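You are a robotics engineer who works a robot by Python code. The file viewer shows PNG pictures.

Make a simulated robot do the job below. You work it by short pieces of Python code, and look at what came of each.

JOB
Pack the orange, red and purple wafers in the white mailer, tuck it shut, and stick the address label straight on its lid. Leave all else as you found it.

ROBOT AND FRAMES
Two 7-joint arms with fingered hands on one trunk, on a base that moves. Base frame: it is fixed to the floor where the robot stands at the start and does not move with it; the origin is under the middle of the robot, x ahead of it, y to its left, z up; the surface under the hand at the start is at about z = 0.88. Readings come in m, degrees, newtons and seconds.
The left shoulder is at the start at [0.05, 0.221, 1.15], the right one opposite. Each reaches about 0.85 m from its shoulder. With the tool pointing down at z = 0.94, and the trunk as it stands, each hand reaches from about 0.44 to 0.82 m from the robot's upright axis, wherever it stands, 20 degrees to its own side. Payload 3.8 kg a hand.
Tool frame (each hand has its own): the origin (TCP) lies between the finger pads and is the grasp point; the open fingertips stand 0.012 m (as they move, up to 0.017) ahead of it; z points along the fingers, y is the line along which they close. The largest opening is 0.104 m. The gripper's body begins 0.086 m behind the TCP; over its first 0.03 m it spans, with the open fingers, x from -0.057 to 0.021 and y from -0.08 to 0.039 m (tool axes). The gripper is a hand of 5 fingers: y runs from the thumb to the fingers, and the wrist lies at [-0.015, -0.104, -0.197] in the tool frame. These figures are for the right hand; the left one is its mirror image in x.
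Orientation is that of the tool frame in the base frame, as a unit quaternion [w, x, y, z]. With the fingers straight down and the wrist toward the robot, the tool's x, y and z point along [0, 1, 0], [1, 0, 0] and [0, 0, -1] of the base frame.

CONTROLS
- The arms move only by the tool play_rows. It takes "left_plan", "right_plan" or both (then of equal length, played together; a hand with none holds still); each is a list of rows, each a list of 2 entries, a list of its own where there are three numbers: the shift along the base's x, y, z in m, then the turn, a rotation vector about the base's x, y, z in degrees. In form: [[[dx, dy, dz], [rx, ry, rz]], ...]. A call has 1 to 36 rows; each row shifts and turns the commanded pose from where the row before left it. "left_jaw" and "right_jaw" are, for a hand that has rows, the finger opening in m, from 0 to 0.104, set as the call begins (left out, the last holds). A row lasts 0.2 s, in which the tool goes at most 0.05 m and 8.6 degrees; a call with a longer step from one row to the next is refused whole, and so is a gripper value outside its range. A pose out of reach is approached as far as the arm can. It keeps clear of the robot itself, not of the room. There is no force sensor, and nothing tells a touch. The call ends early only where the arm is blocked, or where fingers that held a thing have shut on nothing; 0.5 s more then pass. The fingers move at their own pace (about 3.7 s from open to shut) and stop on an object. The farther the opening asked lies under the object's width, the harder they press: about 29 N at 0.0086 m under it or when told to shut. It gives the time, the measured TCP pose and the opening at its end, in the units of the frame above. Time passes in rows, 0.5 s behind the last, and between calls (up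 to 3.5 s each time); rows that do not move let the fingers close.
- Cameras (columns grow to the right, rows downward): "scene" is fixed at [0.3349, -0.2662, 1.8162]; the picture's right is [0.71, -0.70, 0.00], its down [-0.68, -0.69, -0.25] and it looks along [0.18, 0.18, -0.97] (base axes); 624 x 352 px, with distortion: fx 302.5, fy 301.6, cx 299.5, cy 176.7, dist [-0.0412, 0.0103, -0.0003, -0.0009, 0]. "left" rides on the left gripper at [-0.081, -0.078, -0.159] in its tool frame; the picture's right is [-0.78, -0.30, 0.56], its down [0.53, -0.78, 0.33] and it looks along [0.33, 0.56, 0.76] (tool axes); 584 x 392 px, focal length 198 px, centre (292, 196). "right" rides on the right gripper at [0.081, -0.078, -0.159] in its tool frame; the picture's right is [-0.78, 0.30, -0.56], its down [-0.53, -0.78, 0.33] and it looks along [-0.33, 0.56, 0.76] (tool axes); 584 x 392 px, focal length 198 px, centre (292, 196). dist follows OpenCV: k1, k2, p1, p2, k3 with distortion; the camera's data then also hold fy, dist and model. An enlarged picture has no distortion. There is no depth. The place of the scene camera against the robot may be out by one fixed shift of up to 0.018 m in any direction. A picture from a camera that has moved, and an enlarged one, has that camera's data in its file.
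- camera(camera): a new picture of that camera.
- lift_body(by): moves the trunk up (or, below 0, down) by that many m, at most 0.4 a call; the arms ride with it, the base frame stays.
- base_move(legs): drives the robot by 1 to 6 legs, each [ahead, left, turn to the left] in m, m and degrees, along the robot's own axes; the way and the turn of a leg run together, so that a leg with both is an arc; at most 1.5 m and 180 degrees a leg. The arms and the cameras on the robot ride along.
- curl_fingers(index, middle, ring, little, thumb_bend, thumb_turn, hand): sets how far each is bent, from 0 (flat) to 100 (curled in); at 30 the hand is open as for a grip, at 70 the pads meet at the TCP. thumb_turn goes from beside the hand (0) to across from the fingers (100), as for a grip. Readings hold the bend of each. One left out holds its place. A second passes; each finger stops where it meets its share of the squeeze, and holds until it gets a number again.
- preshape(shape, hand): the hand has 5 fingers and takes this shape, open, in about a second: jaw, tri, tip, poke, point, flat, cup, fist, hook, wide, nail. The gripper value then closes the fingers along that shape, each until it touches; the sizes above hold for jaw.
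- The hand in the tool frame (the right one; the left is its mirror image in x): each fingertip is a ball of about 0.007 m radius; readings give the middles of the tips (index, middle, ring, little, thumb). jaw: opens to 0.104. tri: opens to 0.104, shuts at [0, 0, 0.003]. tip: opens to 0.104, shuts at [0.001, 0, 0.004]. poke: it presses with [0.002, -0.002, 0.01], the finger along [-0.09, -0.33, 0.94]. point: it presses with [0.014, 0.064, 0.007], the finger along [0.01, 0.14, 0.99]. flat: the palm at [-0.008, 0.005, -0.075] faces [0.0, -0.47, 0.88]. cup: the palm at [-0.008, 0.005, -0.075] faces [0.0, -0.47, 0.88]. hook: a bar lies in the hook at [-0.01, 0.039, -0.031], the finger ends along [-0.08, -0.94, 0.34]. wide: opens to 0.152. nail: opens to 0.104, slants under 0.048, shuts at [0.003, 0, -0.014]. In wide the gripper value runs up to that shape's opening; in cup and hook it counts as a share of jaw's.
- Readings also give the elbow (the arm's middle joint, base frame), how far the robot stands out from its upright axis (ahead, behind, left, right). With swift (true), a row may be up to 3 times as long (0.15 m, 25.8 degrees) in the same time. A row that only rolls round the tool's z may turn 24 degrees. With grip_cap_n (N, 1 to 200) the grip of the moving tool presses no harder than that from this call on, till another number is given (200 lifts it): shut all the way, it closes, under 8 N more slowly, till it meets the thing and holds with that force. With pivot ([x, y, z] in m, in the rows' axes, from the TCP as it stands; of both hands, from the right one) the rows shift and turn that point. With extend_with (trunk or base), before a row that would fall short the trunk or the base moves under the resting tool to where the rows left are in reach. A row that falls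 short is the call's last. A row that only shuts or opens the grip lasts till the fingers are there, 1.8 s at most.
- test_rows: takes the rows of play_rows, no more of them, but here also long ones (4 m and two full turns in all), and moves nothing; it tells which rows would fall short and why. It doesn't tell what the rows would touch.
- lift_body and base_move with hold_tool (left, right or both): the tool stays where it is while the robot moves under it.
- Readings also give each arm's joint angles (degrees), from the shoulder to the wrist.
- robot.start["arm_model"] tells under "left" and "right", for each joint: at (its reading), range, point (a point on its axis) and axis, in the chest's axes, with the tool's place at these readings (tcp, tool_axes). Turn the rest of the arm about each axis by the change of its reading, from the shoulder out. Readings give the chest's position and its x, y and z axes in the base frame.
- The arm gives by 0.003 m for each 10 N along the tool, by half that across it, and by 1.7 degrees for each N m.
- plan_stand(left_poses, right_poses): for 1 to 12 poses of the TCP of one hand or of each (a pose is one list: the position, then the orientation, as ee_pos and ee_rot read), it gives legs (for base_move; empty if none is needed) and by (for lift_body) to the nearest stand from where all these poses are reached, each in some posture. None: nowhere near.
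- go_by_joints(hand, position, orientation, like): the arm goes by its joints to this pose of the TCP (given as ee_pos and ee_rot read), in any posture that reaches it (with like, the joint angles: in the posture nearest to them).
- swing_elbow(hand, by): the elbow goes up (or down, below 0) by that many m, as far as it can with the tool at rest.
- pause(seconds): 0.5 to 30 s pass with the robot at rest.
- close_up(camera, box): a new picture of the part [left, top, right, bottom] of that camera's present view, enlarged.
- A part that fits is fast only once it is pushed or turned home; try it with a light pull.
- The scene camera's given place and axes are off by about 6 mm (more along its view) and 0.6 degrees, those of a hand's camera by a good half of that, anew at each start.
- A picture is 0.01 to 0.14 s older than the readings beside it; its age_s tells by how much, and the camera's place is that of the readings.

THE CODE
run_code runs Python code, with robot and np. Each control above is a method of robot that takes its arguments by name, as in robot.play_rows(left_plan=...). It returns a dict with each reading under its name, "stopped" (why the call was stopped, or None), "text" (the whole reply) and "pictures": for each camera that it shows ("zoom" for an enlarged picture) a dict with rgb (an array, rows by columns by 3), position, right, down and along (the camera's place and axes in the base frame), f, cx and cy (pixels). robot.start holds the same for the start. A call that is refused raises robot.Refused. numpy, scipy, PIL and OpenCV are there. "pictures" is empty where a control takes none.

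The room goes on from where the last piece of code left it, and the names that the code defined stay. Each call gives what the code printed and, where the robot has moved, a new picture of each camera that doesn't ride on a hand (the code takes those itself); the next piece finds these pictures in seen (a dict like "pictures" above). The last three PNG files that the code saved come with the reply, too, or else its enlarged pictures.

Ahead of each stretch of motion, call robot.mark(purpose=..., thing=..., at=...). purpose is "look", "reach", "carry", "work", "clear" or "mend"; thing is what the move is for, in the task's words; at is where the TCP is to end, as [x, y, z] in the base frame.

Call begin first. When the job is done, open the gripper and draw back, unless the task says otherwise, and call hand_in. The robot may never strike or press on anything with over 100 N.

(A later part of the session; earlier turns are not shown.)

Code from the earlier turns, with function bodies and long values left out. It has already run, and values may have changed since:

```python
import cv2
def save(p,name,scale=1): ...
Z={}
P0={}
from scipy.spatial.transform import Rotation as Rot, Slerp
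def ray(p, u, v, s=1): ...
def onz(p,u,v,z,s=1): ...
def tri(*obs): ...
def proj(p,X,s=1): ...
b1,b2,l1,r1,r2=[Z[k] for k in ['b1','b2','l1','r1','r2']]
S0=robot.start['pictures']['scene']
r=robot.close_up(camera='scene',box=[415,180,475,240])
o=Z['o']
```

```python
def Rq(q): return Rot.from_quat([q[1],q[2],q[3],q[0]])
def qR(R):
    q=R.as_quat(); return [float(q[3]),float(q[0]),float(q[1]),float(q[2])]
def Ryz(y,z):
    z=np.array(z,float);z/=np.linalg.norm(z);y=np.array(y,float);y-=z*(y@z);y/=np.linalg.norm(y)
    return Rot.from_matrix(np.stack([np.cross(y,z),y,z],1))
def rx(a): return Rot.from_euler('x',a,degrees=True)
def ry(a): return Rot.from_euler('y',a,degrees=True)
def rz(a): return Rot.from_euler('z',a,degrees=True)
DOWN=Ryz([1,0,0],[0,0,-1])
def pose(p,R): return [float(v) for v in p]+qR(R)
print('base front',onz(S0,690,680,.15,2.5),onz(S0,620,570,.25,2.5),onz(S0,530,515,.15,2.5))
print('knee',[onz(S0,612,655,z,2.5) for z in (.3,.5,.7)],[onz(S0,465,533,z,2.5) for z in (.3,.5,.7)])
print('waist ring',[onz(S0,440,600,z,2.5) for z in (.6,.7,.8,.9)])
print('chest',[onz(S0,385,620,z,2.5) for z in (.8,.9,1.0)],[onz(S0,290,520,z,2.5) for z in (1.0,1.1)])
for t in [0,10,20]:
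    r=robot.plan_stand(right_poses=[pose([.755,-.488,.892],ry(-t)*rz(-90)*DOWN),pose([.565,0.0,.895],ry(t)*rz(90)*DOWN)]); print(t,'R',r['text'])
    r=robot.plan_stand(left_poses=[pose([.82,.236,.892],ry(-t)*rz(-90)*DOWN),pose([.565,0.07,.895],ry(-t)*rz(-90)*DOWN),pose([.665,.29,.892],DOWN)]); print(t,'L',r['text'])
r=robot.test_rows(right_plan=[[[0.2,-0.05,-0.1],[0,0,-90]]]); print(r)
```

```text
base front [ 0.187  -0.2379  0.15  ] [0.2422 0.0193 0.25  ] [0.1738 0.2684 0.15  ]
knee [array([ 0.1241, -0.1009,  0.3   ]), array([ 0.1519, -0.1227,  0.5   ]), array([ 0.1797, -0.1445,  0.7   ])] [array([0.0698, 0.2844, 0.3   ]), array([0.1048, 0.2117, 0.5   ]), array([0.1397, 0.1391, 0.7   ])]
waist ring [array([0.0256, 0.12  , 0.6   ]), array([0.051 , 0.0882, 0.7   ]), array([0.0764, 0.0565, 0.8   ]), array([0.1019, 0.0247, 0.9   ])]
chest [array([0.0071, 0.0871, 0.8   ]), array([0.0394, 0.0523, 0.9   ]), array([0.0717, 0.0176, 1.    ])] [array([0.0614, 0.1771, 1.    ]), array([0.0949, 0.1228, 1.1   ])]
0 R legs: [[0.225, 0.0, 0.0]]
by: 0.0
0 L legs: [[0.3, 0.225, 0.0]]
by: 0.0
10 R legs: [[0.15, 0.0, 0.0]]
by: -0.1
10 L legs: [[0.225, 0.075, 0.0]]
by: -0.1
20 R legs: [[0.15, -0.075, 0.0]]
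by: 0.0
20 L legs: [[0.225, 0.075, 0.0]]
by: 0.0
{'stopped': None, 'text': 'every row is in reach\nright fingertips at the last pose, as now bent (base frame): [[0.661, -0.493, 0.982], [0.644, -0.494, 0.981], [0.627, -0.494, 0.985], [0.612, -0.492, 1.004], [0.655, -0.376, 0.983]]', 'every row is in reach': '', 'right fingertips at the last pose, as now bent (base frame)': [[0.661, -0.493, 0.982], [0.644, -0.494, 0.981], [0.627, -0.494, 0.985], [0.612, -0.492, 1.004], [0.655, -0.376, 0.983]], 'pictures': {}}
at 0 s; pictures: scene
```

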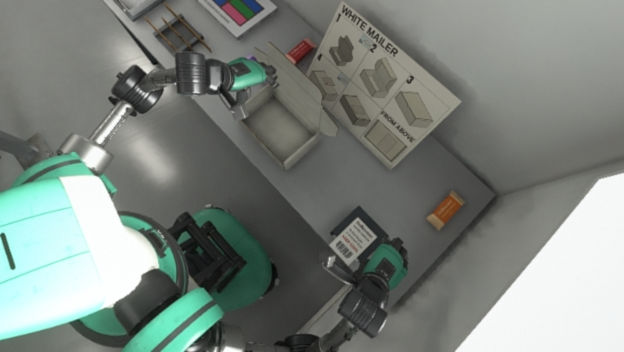

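```python
from scipy.optimize import least_squares
AM=robot.start['arm_model']
ST=dict(robot.start)
def chest(st=None):
    st=st or ST
    return np.array(st['chest position']),np.array(st['chest axes']).T
def rodr(a,t):
    K=np.array([[0,-a[2],a[1]],[a[2],0,-a[0]],[-a[1],a[0],0]]);return np.eye(3)+np.sin(t)*K+(1-np.cos(t))*K@K
for h in AM:
    m=AM[h]; m['P']=np.array(m['point']); m['A']=np.array(m['axis']); m['A']/=np.linalg.norm(m['A'],axis=1)[:,None]
    m['TA']=Rot.from_matrix(np.array(m['tool_axes']).T).as_matrix(); m['rg']=np.array(m['range'])
def fk(h,q,ch=None,jac=False):
    m=AM[h]; cp,cR=ch or chest()
    R=cR.copy();t=cp.copy();pts=[];axs=[]
    for i in range(7):
        p=m['P'][i];pts.append(R@p+t);axs.append(R@m['A'][i])
        Ri=rodr(m['A'][i],np.radians(q[i]-m['at'][i]))
        t=t+R@(p-Ri@p);R=R@Ri
    P=R@np.array(m['tcp'])+t
    if jac:
        J=np.array([np.r_[np.cross(a,P-p),a] for a,p in zip(axs,pts)]).T
        return P,R@m['TA'],np.array(pts),J
    return P,R@m['TA'],np.array(pts)
def ik(h,p,R,q0,ch=None,it=60):
    m=AM[h];q=np.array(q0,float);Rm=R.as_matrix()
    lo,hi=m['rg'][:,0],m['rg'][:,1]
    for k in range(it):
        P,Rc,pts,J=fk(h,q,ch,True)
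        e=np.r_[np.array(p)-P,0.3*Rot.from_matrix(Rm@Rc.T).as_rotvec()]
        if np.linalg.norm(e)<2e-4: break
        J=J.copy();J[3:]*=0.3
        w=np.ones(7)
        for _ in range(3):
            Jw=J*w
            dq=np.degrees(w*(Jw.T@np.linalg.solve(Jw@Jw.T+1e-4*np.eye(6),e)))
            bad=((q<=lo+1e-6)&(dq<0))|((q>=hi-1e-6)&(dq>0))
            if not bad.any(): break
            w[bad]=0
        dq*=min(1,15/max(1e-9,np.abs(dq).max()))
        q=np.clip(q+dq,lo,hi)
    return q,np.linalg.norm(e),pts
def sols(h,p,R,ch=None,n=25,show=True):
    rng=np.random.default_rng(0);m=AM[h];out=[]
    for i in range(n):
        q0=rng.uniform(m['rg'][:,0]*.8,m['rg'][:,1]*.8); q0[:4]=[rng.uniform(0,110),rng.uniform(0,70),rng.uniform(-80,60),rng.uniform(30,120)]
        q,e,pts=ik(h,p,R,q0,ch)
        if e<1e-3: out.append((q,pts))
    out.sort(key=lambda s:(s[0][5]>0,s[1][3][2]))
    if show:
        for q,pts in out[::max(1,len(out)//6)]: print('   ',q.round(0),'elbow',pts[3].round(3),'wrist',pts[5].round(3))
    return out
for h in ['left','right']:
    P,R,pts=fk(h,ST[h+'_joint angles']);print(P,pts[3],pts[5])
cp,cR=chest()
ch=(cp+[.225,0.0,0],cR)
for name,h,p,R in [('orange','right',[.755,-.488,.892],rz(-90)*DOWN),('box+Y','right',[.565,0.0,.895],rz(90)*DOWN),('box+X','right',[.565,0.07,.895],DOWN),('box-Y','right',[.565,0.0,.895],ry(-12)*rz(-90)*DOWN),
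  ('red','left',[.82,.236,.892],ry(-12)*rz(-90)*DOWN),('purple','left',[.665,.29,.892],DOWN),('Lbox','left',[.565,.07,.895],rz(-90)*DOWN)]:
    print(name); sols(h,p,R,ch)
```

```text
[0.5195 0.0713 1.1565] [0.3261 0.3142 1.1336] [0.4152 0.0862 1.3538]
[ 0.4542 -0.3856  1.0848] [ 0.1765 -0.4432  1.0053] [ 0.3498 -0.4006  1.282 ]
orange
    [  44.   10.   16.   85.  -38. -105.   55.] elbow [ 0.466 -0.283  0.936] wrist [ 0.74  -0.384  1.089]
    [  43.   39.  -12.   85.    2. -113.   80.] elbow [ 0.431 -0.399  0.976] wrist [ 0.74  -0.384  1.089]
    [  52.   53.  -34.   85.   25. -109.   95.] elbow [ 0.422 -0.446  1.032] wrist [ 0.74  -0.384  1.089]
    [  68.   61.  -59.   85.   40. -104.  104.] elbow [ 0.421 -0.466  1.081] wrist [ 0.74  -0.384  1.089]
    [  44.   10.   16.   85.  142.  105. -125.] elbow [ 0.466 -0.283  0.936] wrist [ 0.74  -0.384  1.089]
    [  42.   26.    2.   85.  163.  111. -112.] elbow [ 0.445 -0.35   0.948] wrist [ 0.74  -0.384  1.089]
    [  79.   64.  -74.   85. -133.  100.  -72.] elbow [ 0.423 -0.471  1.105] wrist [ 0.74  -0.384  1.089]
box+Y
    [  21.    2.  -23.  127.   44. -113.  -40.] elbow [ 0.365 -0.219  0.87 ] wrist [ 0.58  -0.104  1.092]
    [  26.   13.  -29.  127.   54. -104.  -32.] elbow [ 0.389 -0.274  0.884] wrist [ 0.58  -0.105  1.092]
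    [ 69.  46. -71. 127.  82. -63. -16.] elbow [ 0.473 -0.413  1.05 ] wrist [ 0.58  -0.104  1.092]
    [ 71.  47. -73. 127.  82. -62. -16.] elbow [ 0.474 -0.414  1.056] wrist [ 0.58  -0.104  1.092]
    [  20.    0.  -22.  127. -137.  114.  139.] elbow [ 0.362 -0.212  0.87 ] wrist [ 0.58  -0.104  1.092]
    [  25.   11.  -27.  127. -128.  106.  147.] elbow [ 0.384 -0.264  0.881] wrist [ 0.58  -0.104  1.092]
    [  60.   43.  -62.  127. -102.   69.  163.] elbow [ 0.463 -0.403  1.018] wrist [ 0.58  -0.104  1.092]
    [-61. 138.  58. 127. -76.  31. 162.] elbow [ 0.498 -0.397  1.219] wrist [ 0.58  -0.105  1.092]
box+X
    [  21.   -6.  -58.  125.  -25. -115.   43.] elbow [ 0.355 -0.167  0.873] wrist [0.46  0.055 1.092]
    [  22.   -6.  -58.  125.  -25. -115.   44.] elbow [ 0.358 -0.168  0.873] wrist [0.461 0.055 1.092]
    [  65.   12.  -80.  125.   25. -115.   91.] elbow [ 0.522 -0.254  0.997] wrist [0.46  0.055 1.092]
    [  66.   12.  -81.  125.   25. -115.   91.] elbow [ 0.523 -0.254  0.999] wrist [0.46  0.055 1.092]
    [  68.   12.  -82.  125.   27. -114.   93.] elbow [ 0.528 -0.256  1.006] wrist [0.461 0.055 1.092]
    [  11.  -13.  -54.  125.  144.  109. -147.] elbow [ 0.305 -0.133  0.871] wrist [0.461 0.055 1.092]
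    [  65.   12.  -80.  125. -155.  115.  -89.] elbow [ 0.522 -0.254  0.997] wrist [0.461 0.055 1.092]
    [  93.   12.  -98.  125. -133.  100.  -68.] elbow [ 0.564 -0.256  1.122] wrist [0.461 0.055 1.092]
    [ 165.  -23. -128.  125.  -92.   34.  -41.] elbow [ 0.391 -0.086  1.381] wrist [0.461 0.055 1.092]
box-Y
    [ 102.    3. -103.  109.  -90.  115.   20.] elbow [ 0.566 -0.21   1.163] wrist [0.509 0.104 1.085]
    [ 102.    3. -104.  109.  -90.  115.   20.] elbow [ 0.566 -0.21   1.164] wrist [0.509 0.104 1.085]
    [ 103.    3. -104.  109.  -90.  114.   20.] elbow [ 0.566 -0.21   1.166] wrist [0.509 0.104 1.085]
    [ 104.    3. -105.  109.  -89.  113.   20.] elbow [ 0.566 -0.207  1.175] wrist [0.509 0.104 1.085]
    [ 151.  -23. -131.  109.  -47.   69.    2.] elbow [ 0.446 -0.087  1.345] wrist [0.509 0.104 1.085]
red
    [  52.   17.   -1.   72.   53. -104.  -85.] elbow [0.489 0.306 0.969] wrist [0.794 0.34  1.088]
    [ 73.  48. -61.  72. 104. -73. -79.] elbow [0.475 0.42  1.073] wrist [0.794 0.34  1.088]
    [ 78.  49. -69.  72. 109. -70. -80.] elbow [0.475 0.425 1.088] wrist [0.794 0.34  1.088]
    [  55.   33.  -23.   72. -104.   91.  101.] elbow [0.478 0.368 0.999] wrist [0.794 0.34  1.088]
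    [ 78. -23.  69.  72. 148. 113.  51.] elbow [0.54  0.132 1.063] wrist [0.794 0.341 1.088]
    [ 71.  47. -57.  72. -78.  74. 101.] elbow [0.474 0.418 1.066] wrist [0.794 0.34  1.088]
    [-53. 147.  23.  72.   3.  50.  66.] elbow [0.507 0.37  1.247] wrist [0.794 0.34  1.088]
purple
    [  14.    1.   16.  133.   10. -103.  -11.] elbow [0.332 0.235 0.862] wrist [0.561 0.305 1.089]
    [  8.  24.  10. 133.  26. -96.   9.] elbow [0.305 0.345 0.886] wrist [0.561 0.305 1.089]
    [ 54.  88. -58. 133.  51. -58.  55.] elbow [0.309 0.512 1.137] wrist [0.561 0.305 1.089]
    [ 63.  88. -66. 133.  51. -58.  55.] elbow [0.309 0.512 1.139] wrist [0.56  0.305 1.089]
    [-66.  92.  62. 133.  52. -57.  56.] elbow [0.31  0.512 1.145] wrist [0.561 0.305 1.089]
    [   3.   72.   -2.  133. -132.   69. -136.] elbow [0.296 0.498 1.057] wrist [0.561 0.305 1.089]
    [  87.   89.  -91.  133. -128.   57. -124.] elbow [0.31  0.512 1.142] wrist [0.56  0.305 1.089]
Lbox
    [  19.   11.  -13.  130.   56. -114.  -43.] elbow [0.355 0.27  0.872] wrist [0.58  0.174 1.092]
    [  20.   18.  -16.  130.   61. -109.  -39.] elbow [0.361 0.301 0.881] wrist [0.58  0.175 1.092]
    [ 66.  61. -68. 130.  91. -61. -27.] elbow [0.421 0.462 1.072] wrist [0.58  0.174 1.092]
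    [ 67.  61. -69. 130.  91. -61. -27.] elbow [0.421 0.462 1.074] wrist [0.58  0.175 1.092]
    [  20.   15.  -15.  130. -121.  111.  140.] elbow [0.359 0.289 0.877] wrist [0.58  0.174 1.092]
    [ 50.  56. -51. 130. -94.  70. 152.] elbow [0.411 0.449 1.027] wrist [0.58  0.174 1.092]
    [ 57.  59. -59. 130. -92.  66. 153.] elbow [0.416 0.456 1.048] wrist [0.58  0.174 1.092]
    [ 134.   50. -140.  130.  -57.   28.  139.] elbow [0.45  0.432 1.251] wrist [0.58  0.174 1.092]
at 0 s; pictures: none, as the robot has not moved
```

```python
from scipy.ndimage import gaussian_filter1d
CMD={}
def upd(r):
    for k,v in r.items():
        if k not in('pictures','text'): ST[k]=v
    return r
def cur(h): return np.array(ST[h+'_ee_pos']),Rq(ST[h+'_ee_rot'])
def sync(hs=('left','right')):
    for h in hs: CMD[h]=cur(h)
sync()
def dense(start,wps,smooth=0.02):
    P=[np.array(start[0],float)];Rs=[start[1]]
    for p,R in wps:
        P.append(np.array(p,float) if p is not None else P[-1]);Rs.append(R if R is not None else Rs[-1])
    s=[0]
    for i in range(1,len(P)):
        s.append(s[-1]+max(np.linalg.norm(P[i]-P[i-1]),(Rs[i]*Rs[i-1].inv()).magnitude()*0.25,1e-6))
    s=np.array(s);u=np.linspace(0,s[-1],600)
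    X=np.stack([np.interp(u,s,np.array(P)[:,k]) for k in range(3)],1)
    Q=Slerp(s,Rot.concatenate(Rs))(u).as_quat()
    for i in range(1,len(Q)):
        if Q[i]@Q[i-1]<0:Q[i]*=-1
    if smooth and len(wps)>1:
        Y=np.c_[X,Q];E=np.r_[2*Y[0]-Y[:0:-1],Y,2*Y[-1]-Y[-2::-1]]
        Y=gaussian_filter1d(E,min(100,smooth/(u[1]-u[0])),axis=0)[599:1199];X=Y[:,:3];Q=Y[:,3:]
    return u,X,Q
def sample(d,n):
    u,X,Q=d
    v=np.minimum(1,np.minimum((np.arange(n)+1)/2.5,(n-np.arange(n))/3.5));t=np.cumsum(v)/v.sum()*u[-1]
    return [(np.array([np.interp(a,u,X[:,k]) for k in range(3)]),Rot.from_quat([np.interp(a,u,Q[:,k]) for k in range(4)])) for a in t]
def torows(start,poses):
    rows=[];p,R=start
    for q,S in poses:
        rows.append([[float(x) for x in q-p],[float(x) for x in (S*R.inv()).as_rotvec(degrees=True)]]);p,R=q,S
    return rows
def show(hs=('left','right')):
    for h in hs:
        p,R=cur(h);print(h,p,'err mm',((p-CMD[h][0])*1000).round(1),'deg',round(np.degrees((R*CMD[h][1].inv()).magnitude()),1),'w',ST[h+'_width'],'q',ST[h+'_joint angles'],'elb',ST[h+'_elbow'])
def play(poses,test=False,**kw):
    a={h+'_plan':torows(CMD[h],ps) for h,ps in poses.items()}
    t=robot.test_rows(**a)
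    if test or 'every row is in reach' not in t['text']:
        print('TEST',t['text']);return None
    r=upd(robot.play_rows(**a,**kw))
    for h,ps in poses.items(): CMD[h]=ps[-1]
    print('t',r['time'],'stopped',r['stopped']);show(poses.keys())
    if r['stopped']: print(r['text']);sync(poses.keys())
    return r
def go(left=None,right=None,step=0.033,smooth=0.02,n=None,test=False,**kw):
    D={h:dense(CMD[h],w,smooth) for h,w in (('left',left),('right',right)) if w}
    if n is None: n=min(36,max(int(np.ceil(d[0][-1]/step+2)) for d in D.values()))
    return play({h:sample(d,n) for h,d in D.items()},test,**kw)
PIC={}
def cam(c,name,s=2):
    p=robot.camera(camera=c)['pictures'][c];p['st']=dict(ST);p['cam']=c;PIC[name]=p;save(p,name+'.png',s);return p
def zoom(c,box,name,s=2):
    p=robot.close_up(camera=c,box=[int(b) for b in box])['pictures']['zoom'];p['st']=dict(ST);p['cam']=c;PIC[name]=p;save(p,name+'.png',s);return p
robot.mark(purpose='reach',thing='orange and red wafers',at=[0.55,-0.43,1.06])
r=go(left=[([0.52,0.34,1.15],rz(-60)*DOWN)],right=[([0.53,-0.43,1.06],rz(-70)*DOWN)],left_jaw=0.08,right_jaw=0.08)
print(ST['stands out'],ST['chest position'])
cam('left','L1');cam('right','R1');zoom('scene',[220,30,350,180],'S1')
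```

```text
t 2.9 stopped None
left [0.5195 0.3394 1.149 ] err mm [-0.5 -0.6 -1. ] deg 0.3 w 0.0804 q [85.3, 55.7, -33.5, 77.4, 97.0, -104.6, -36.2] elb [0.2305, 0.4533, 1.1352]
right [ 0.5312 -0.4311  1.0608] err mm [ 1.2 -1.1  0.8] deg 0.2 w 0.0814 q [84.5, 62.0, -54.9, 95.8, 45.1, -115.3, 83.6] elb [0.2102, -0.4667, 1.1268]
[0.591, 0.316, 0.521, 0.542] [0.0091, -0.0006, 1.1543]
at 3 s; pictures: scene, L1.png, R1.png, S1.png
```

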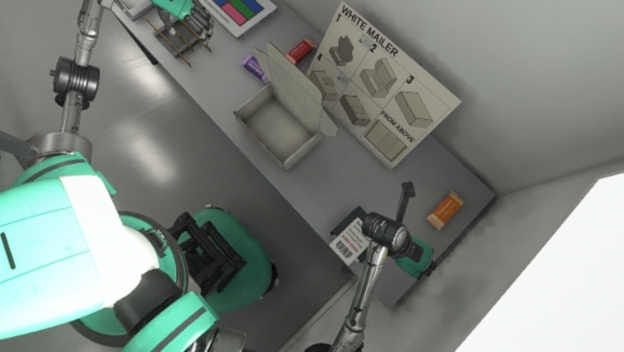

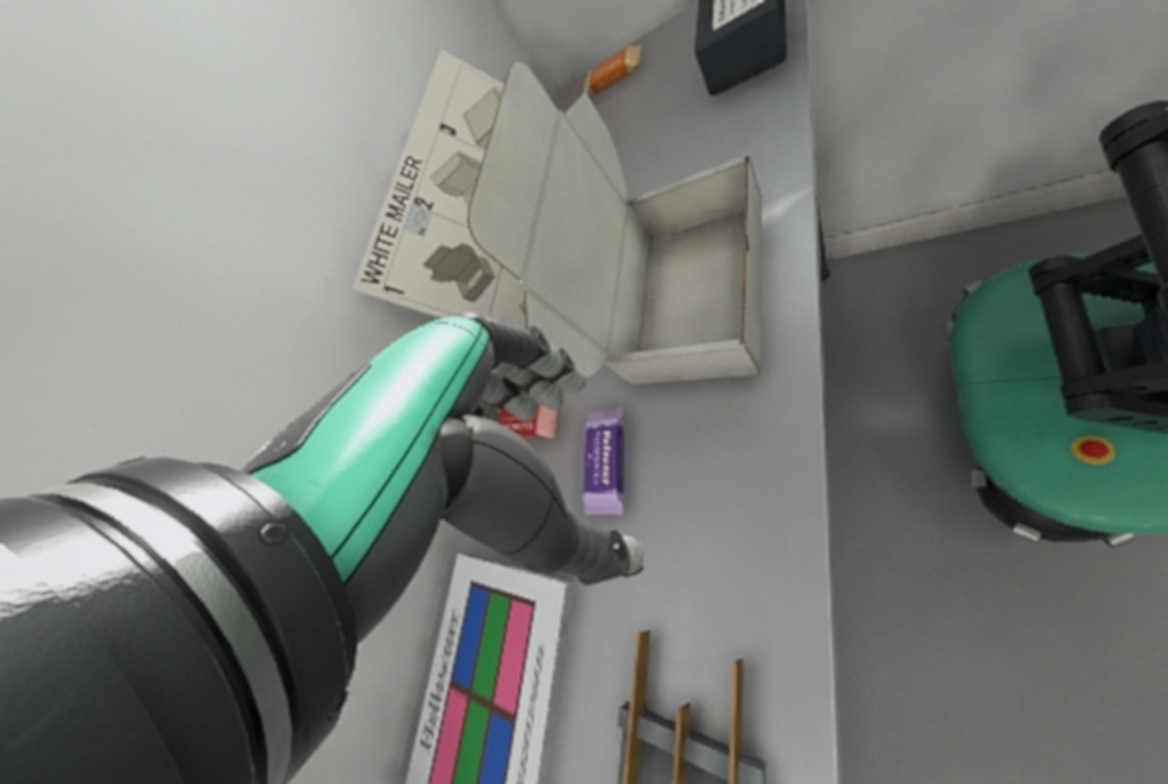

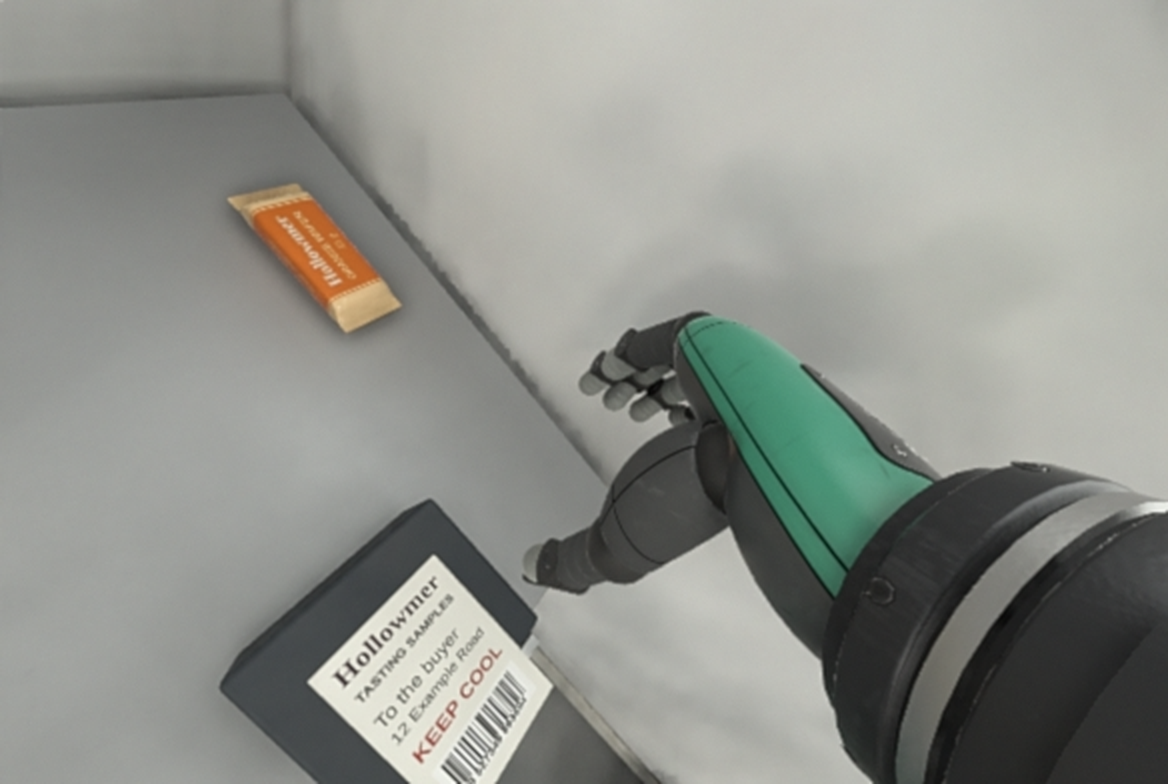

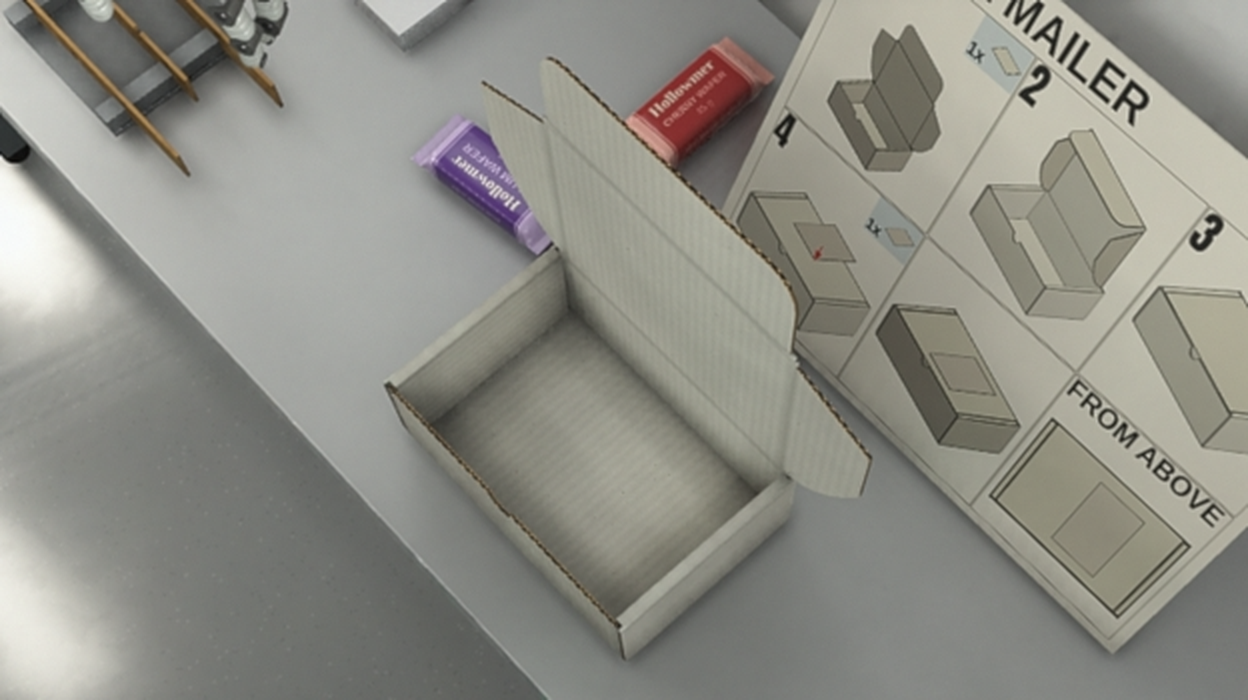

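```python
zoom('left',[225,20,395,200],'L1a');zoom('right',[100,75,215,180],'R1a');zoom('right',[100,240,290,392],'R1b')
```

```text
at 3 s; pictures: L1a.png, R1a.png, R1b.png
```

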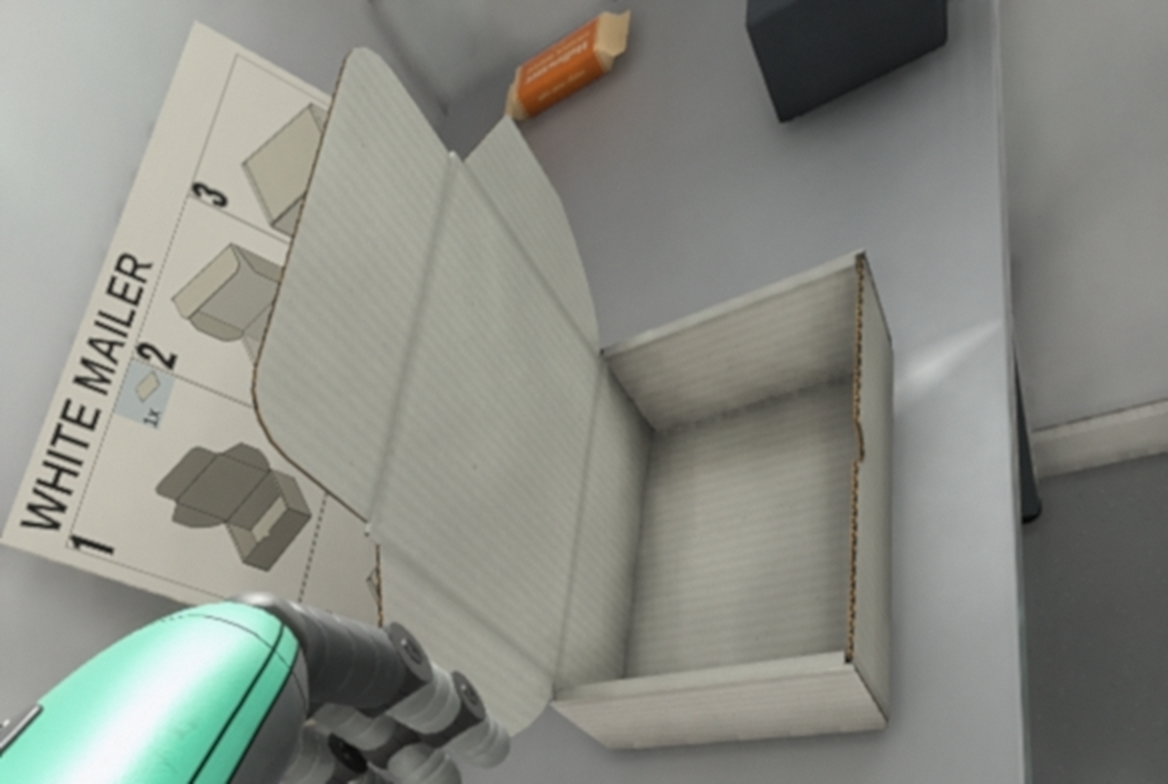

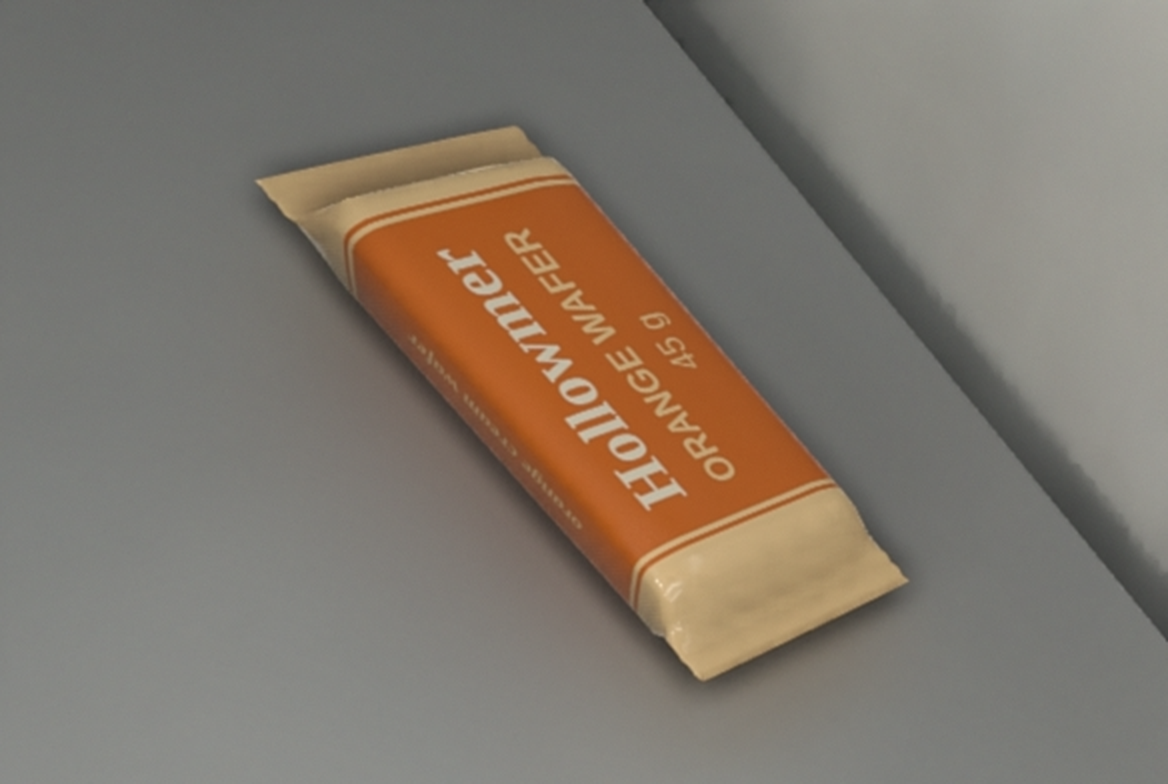

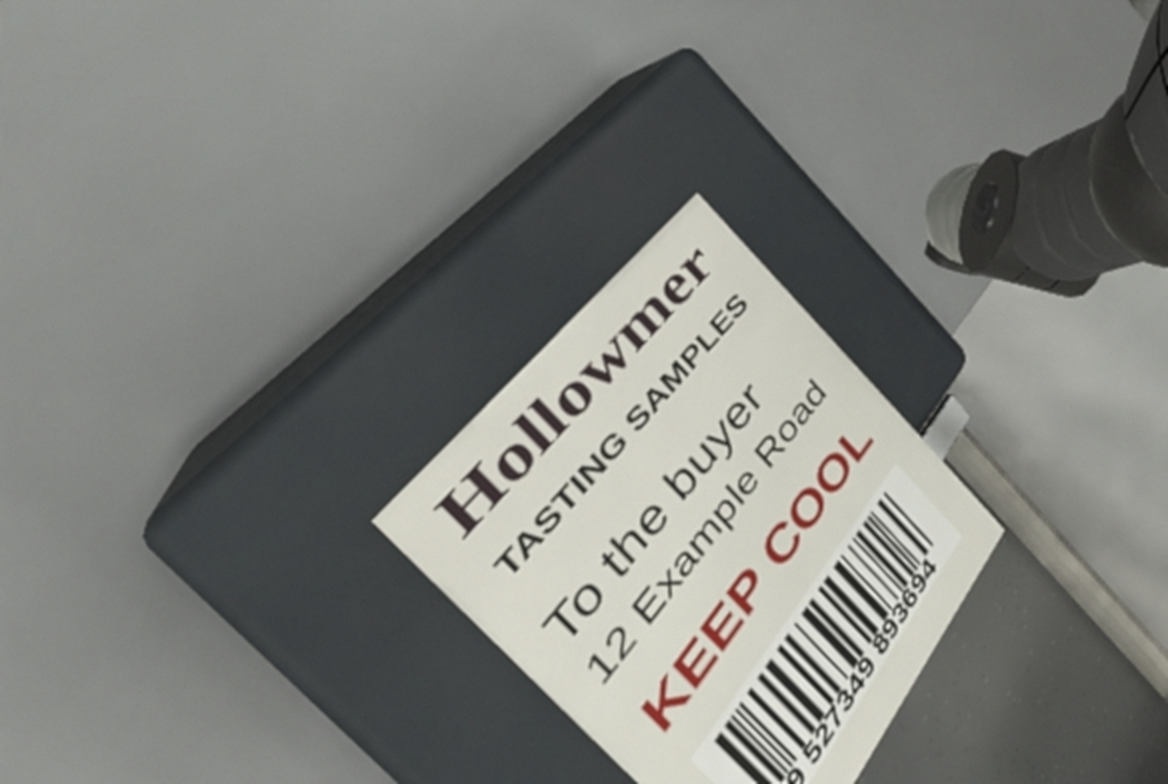

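```python
zoom('left',[240,160,390,265],'L1b');zoom('left',[245,0,410,125],'L1c');zoom('scene',[228,35,320,125],'S1a')
```

```text
at 3 s; pictures: L1b.png, L1c.png, S1a.png
```

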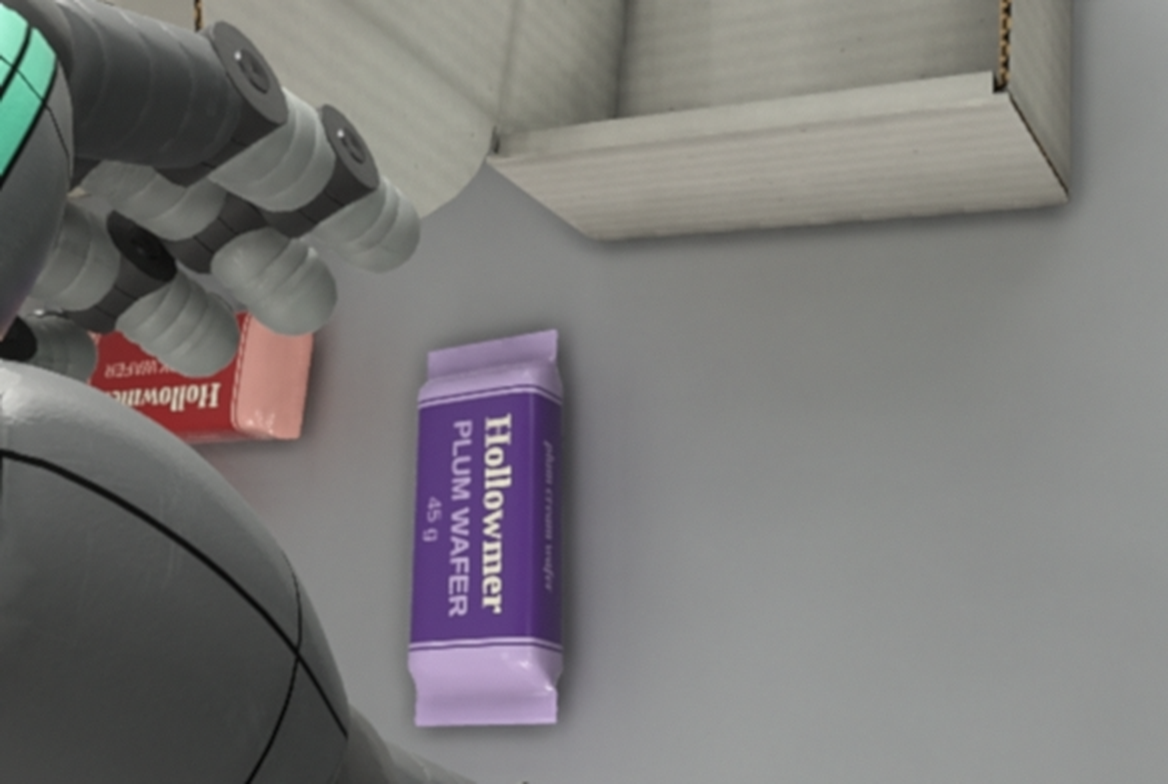

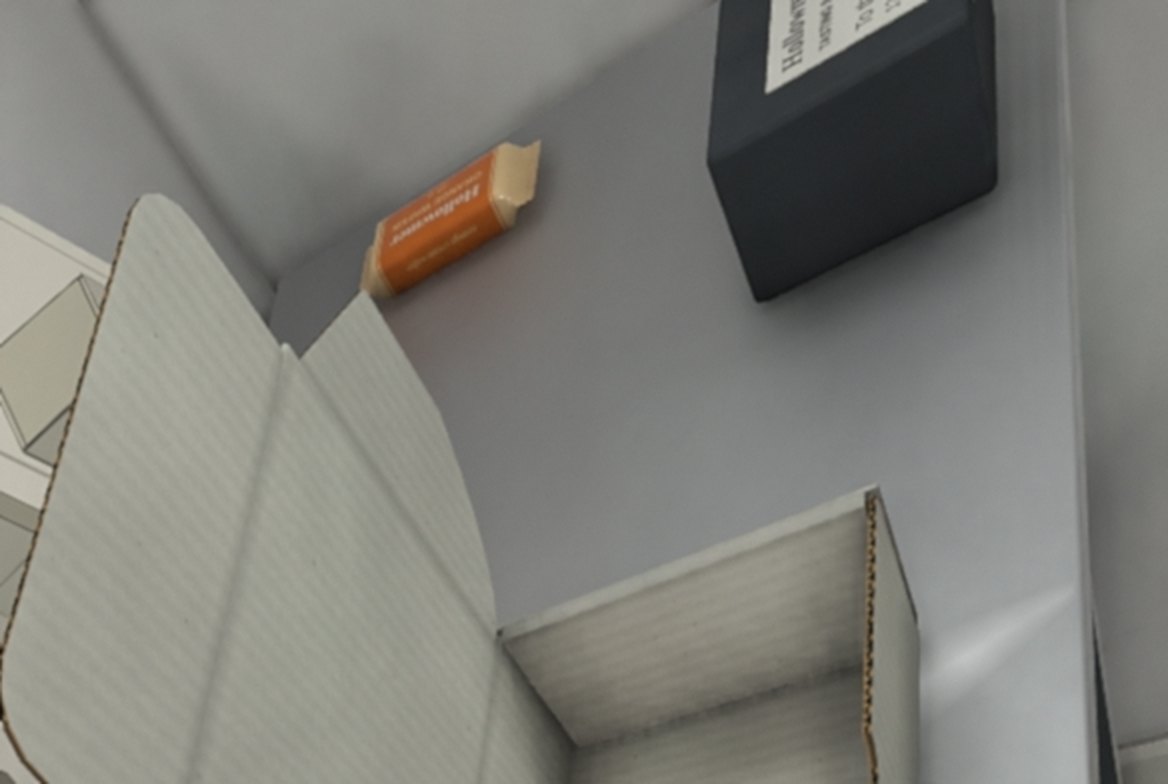

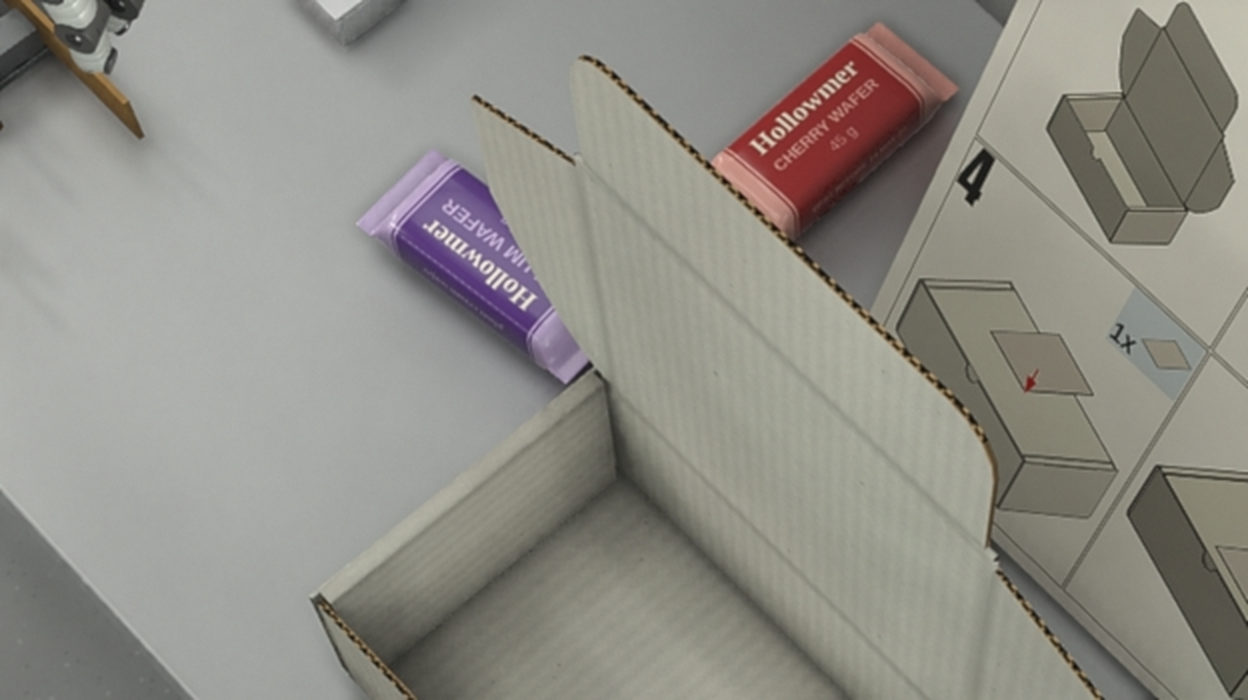

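```python
for k,c in dict(b1='scene',b2='scene',o='scene',label='scene',l1='left',r1='right',r2='right').items():
    Z[k]['cam']=c;PIC[k]=Z[k]
S0['cam']='scene';PIC['S0']=S0
for c in P0: P0[c]['cam']=c;PIC[c[0].upper()+'0']=P0[c]
OBS={
'FRt':[('b1',574,614),('l1',931,567),('L1c',878,486),('S1',621,630)],
'FRb':[('b1',582,668),('l1',927,590),('L1c',918,627)],
'BRt':[('b1',899,333),('l1',736,305),('r1',607,142)],
'BRb':[('b1',892,402),('r1',659,429)],
'FLt':[('S1a',311,597),('L1b',1008,93)],
'FLb':[('S1',403,424),('L1b',1068,200)],
'BLt':[('S1a',591,367),('L1b',486,160)],
'wRt':[('b1',1047,288),('l1',793,83),('L1c',364,291)],
'wRl':[('b1',1027,358),('l1',812,170),('r1',826,25),('L1c',440,412)],
'lidR':[('b1',905,97),('l1',617,145),('L1c',286,344)],
'lidL':[('S1a',578,156),('L1a',367,527)],
'labTL':[('label',302,94,1),('r2',558,159),('R1b',372,521),('L1c',766,93)],
'labTR':[('label',370,163,1),('r2',789,307),('R1b',697,193)],
'labBR':[('label',269,263,1),('r2',593,686),('R1b',1004,531)],
'oNL':[('o',399,443),('R1a',702,681),('L1c',532,200),('r2',1014,144)],
'oNR':[('o',551,588),('R1a',909,580),('L1c',540,140)],
'oFR':[('o',858,258),('R1a',517,126)],
'oFL':[('o',707,119),('R1a',256,180)],
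'oH':[('o',528,381),('R1a',647,512)],
'pLN':[('S1a',356,224),('L1b',556,722)],
'pLF':[('S1a',435,151),('L1b',416,725)],
'pRN':[('S1a',566,383),('L1b',557,330)],
'pH':[('S1a',526,313),('L1b',511,414)],
'cardBR':[('S1',1113,653),('L0',933,168),('R0',482,241)],
'cardTR':[('S0',1153,254,2.5),('L1a',196,21)],
'cardTL':[('S0',855,4,2.5),('l1',157,68),('L1',354,290)],
}
CAL={c:np.zeros(6) for c in ['scene','left','right']}
def corr(p,x=None,y=None):
    x=CAL[p['cam']] if x is None else x
    if y is not None: x=x+y
    M=np.stack([p['right'],p['down'],p['along']],1);U,_,Vt=np.linalg.svd(M);M=U@Vt
    q=dict(p);q['position']=np.array(p['position'])+M@x[:3];M=M@Rot.from_rotvec(x[3:]).as_matrix()
    q['right'],q['down'],q['along']=M.T;return q
def key(p): return (p['cam'],)+tuple(np.round(p['position'],3))
def BA(OBS,extra=None,verbose=True):
    names=list(OBS);cs=['scene','left','right']
    ob={n:[(PIC[o[0]],o[1],o[2],o[3] if len(o)>3 else 2) for o in OBS[n]] for n in names}
    keys=sorted({key(o[0]) for n in names for o in ob[n] if o[0]['cam']!='scene'})
    X0=np.array([tri(*ob[n])[0] for n in names])
    pics={id(o[0]):o[0] for n in names for o in ob[n]}
    def res(v,det=False):
        C=dict(zip(cs,v[:18].reshape(3,6)));K=dict(zip(keys,v[18:18+6*len(keys)].reshape(-1,6)));X=v[18+6*len(keys):].reshape(-1,3)
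        cp={i:corr(p,C[p['cam']],K.get(key(p))) for i,p in pics.items()}
        out=[];d={}
        for n,x in zip(names,X):
            for p,u,w,s in ob[n]:
                e=proj(cp[id(p)],x,s)[0]-[u,w];dist=np.linalg.norm(x-p['position'])
                out+=list(e/np.hypot(2.0,0.0005*p['f']*s/dist));d.setdefault(n,[]).append(round(float(np.linalg.norm(e)),1))
        out+=list(C['scene']/[.01,.01,.012,.008,.008,.008])
        for c in cs[1:]: out+=list(C[c]/[.0025,.0025,.003,.005,.005,.005])
        for k in K: out+=list(K[k]/[.0007,.0007,.0007,.002,.002,.002])
        if extra: out+=list(extra(dict(zip(names,X)),C))
        return (C,dict(zip(names,X)),d) if det else np.array(out)
    s=least_squares(res,np.r_[np.zeros(18+6*len(keys)),X0.ravel()],x_scale=0.005,loss='soft_l1')
    C,X,d=res(s.x,True);CAL.update(C)
    if verbose:
        for c in cs: print(c,(C[c][:3]*1000).round(1),np.degrees(C[c][3:]).round(2))
        for n in names: print(n,X[n],d[n])
    return X
X=BA(OBS)
def C_(n): return corr(PIC[n])
def T(*obs): return tri(*[(C_(o[0]),o[1],o[2],o[3] if len(o)>3 else 2) for o in obs])
def OZ(n,u,v,z,s=2): return onz(C_(n),u,v,z,s)
```

```text
scene [ 3.8 -2.   6.5] [ 0.09 -0.34 -0.5 ]
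left [ 0.8  1.8 -2. ] [-0.02  0.21  0.18]
right [ 0.9  1.  -0.3] [-0.13  0.14 -0.02]
FRt [ 0.4865 -0.0439  0.9549] [0.4, 0.4, 0.4, 1.5]
FRb [ 0.4868 -0.0428  0.8842] [0.6, 0.5, 0.1]
BRt [ 0.639  -0.0486  0.9558] [2.6, 1.6, 1.9]
BRb [ 0.6426 -0.0439  0.8755] [6.9, 1.4]
FLt [0.4911 0.1933 0.9566] [1.6, 1.2]
FLb [0.4908 0.1958 0.8894] [0.4, 0.2]
BLt [0.6441 0.1923 0.9579] [3.6, 3.2]
wRt [ 0.6395 -0.0988  1.0741] [0.3, 1.1, 1.4]
wRl [ 0.6387 -0.0988  1.0201] [2.6, 0.6, 0.4, 1.6]
lidR [ 0.6404 -0.0344  1.1048] [1.0, 0.7, 0.9]
lidL [0.6437 0.1774 1.1061] [0.5, 0.6]
labTL [ 0.5319 -0.3009  0.9555] [1.4, 1.7, 0.8, 1.2]
labTR [ 0.5307 -0.3771  0.9551] [1.0, 0.3, 0.2]
labBR [ 0.4161 -0.375   0.9549] [1.2, 0.9, 0.4]
oNL [ 0.6934 -0.4518  0.8917] [0.4, 0.5, 0.9, 0.7]
oNR [ 0.6926 -0.5034  0.8927] [0.4, 0.4, 0.5]
oFR [ 0.821  -0.505   0.8903] [0.9, 0.5]
oFL [ 0.8218 -0.453   0.8901] [0.4, 0.2]
oH [ 0.7248 -0.4621  0.9044] [1.7, 1.3]
pLN [0.6372 0.3537 0.8951] [0.5, 0.4]
pLF [0.6895 0.3591 0.8929] [0.3, 0.2]
pRN [0.6514 0.2272 0.8944] [0.9, 0.9]
pH [0.6584 0.2593 0.906 ] [0.3, 0.3]
cardBR [ 0.7321 -0.2726  0.8866] [0.1, 0.2, 0.2]
cardTR [ 0.8817 -0.2752  1.1437] [0.6, 0.4]
cardTL [0.8904 0.1427 1.142 ] [0.6, 0.5, 0.6]
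at 3 s; pictures: none, as the robot has not moved
```

```python
robot.mark(purpose='reach',thing='orange wafer',at=[0.757,-0.478,0.90])
r=upd(robot.base_move(legs=[[0.18,0.04,0]]));print(r['text']);sync()
cam('left','L2');cam('right','R2')
```

```text
time: 5.7
left_ee_pos: [0.7013, 0.3791, 1.1495]
left_ee_rot: [0.001, 0.966, 0.259, -0.001]
left_width: 0.0804
left_shape: jaw
left_bend: [39.0, 40.0, 39.0, 40.0, 39.0, 99.0]
left_fingertips: [[-0.008, 0.0469, 0.004], [0.0113, 0.0468, 0.0037], [0.0272, 0.048, 0.0009], [0.0432, 0.0483, -0.0148], [0.0002, -0.0477, 0.0028]]
left_joint angles: [85.3, 55.7, -33.5, 77.5, 96.9, -104.6, -36.1]
left_elbow: [0.4088, 0.4921, 1.1359]
right_ee_pos: [0.71, -0.3902, 1.0617]
right_ee_rot: [-0.002, 0.985, 0.172, -0.001]
right_width: 0.0814
right_shape: jaw
right_bend: [39.0, 39.0, 39.0, 40.0, 39.0, 99.0]
right_fingertips: [[0.0065, 0.0471, 0.0039], [-0.0111, 0.0468, 0.0045], [-0.0271, 0.0481, 0.0], [-0.0435, 0.0477, -0.0148], [-0.0013, -0.0484, 0.0033]]
right_joint angles: [84.3, 62.1, -54.7, 96.0, 45.2, -115.3, 83.6]
right_elbow: [0.3868, -0.4276, 1.128]
trunk travel left (down, up): [-0.227, 0.229]
robot x, y, heading: [0.1838, 0.0406, -0.2]
stands out: [0.59, 0.352, 0.521, 0.542]
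chest position: [0.191, 0.0396, 1.1544]
chest axes: [[0.9905, -0.0008, -0.1378], [0.0008, 1.0, 0.0001], [0.1378, -0.0002, 0.9905]]
at 6 s; pictures: scene, L2.png, R2.png
```

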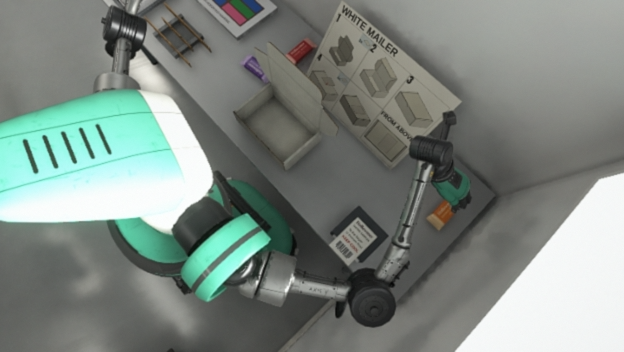

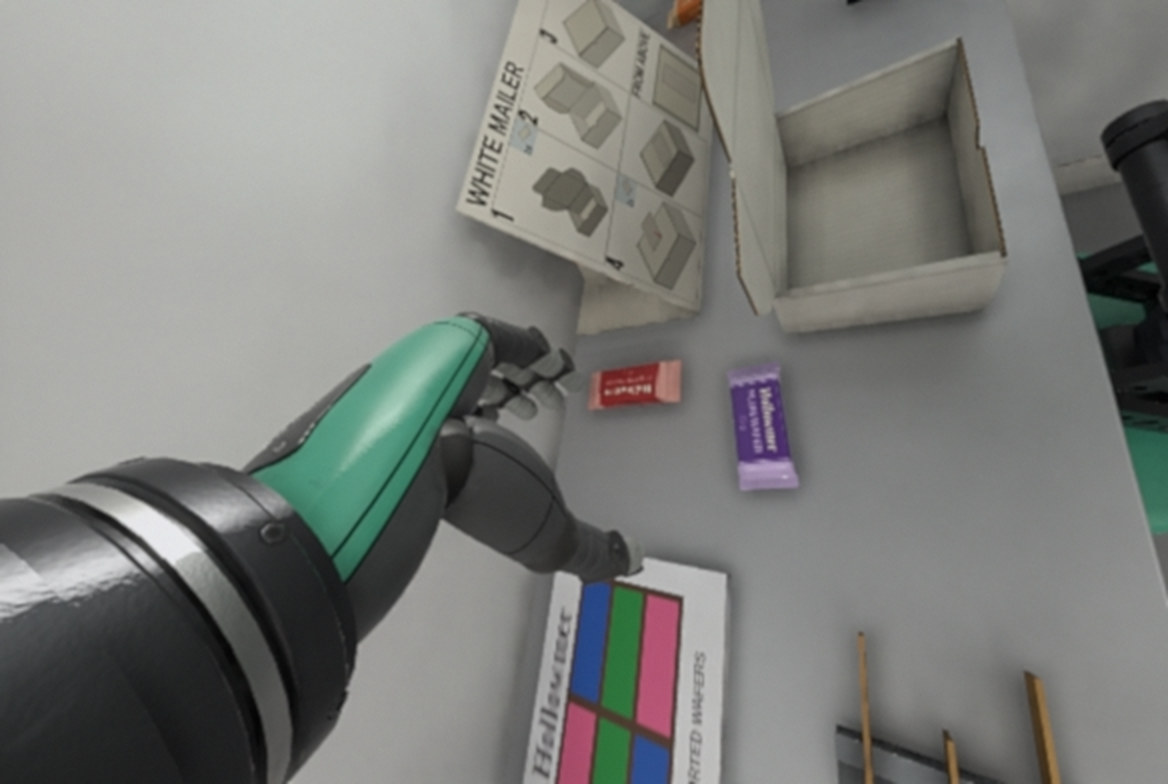

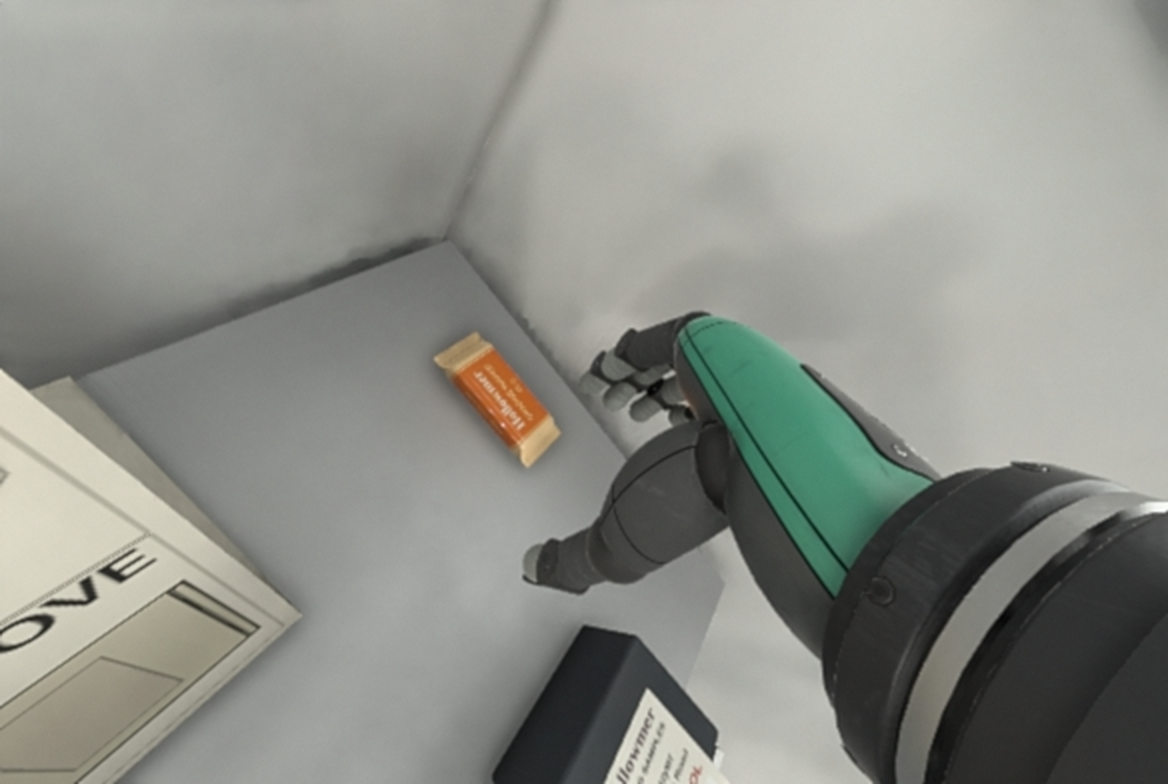

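```python
zoom('left',[285,160,420,250],'L2a');zoom('right',[190,110,310,245],'R2a');zoom('left',[335,10,515,175],'L2b')
```

```text
at 6 s; pictures: L2a.png, R2a.png, L2b.png
```

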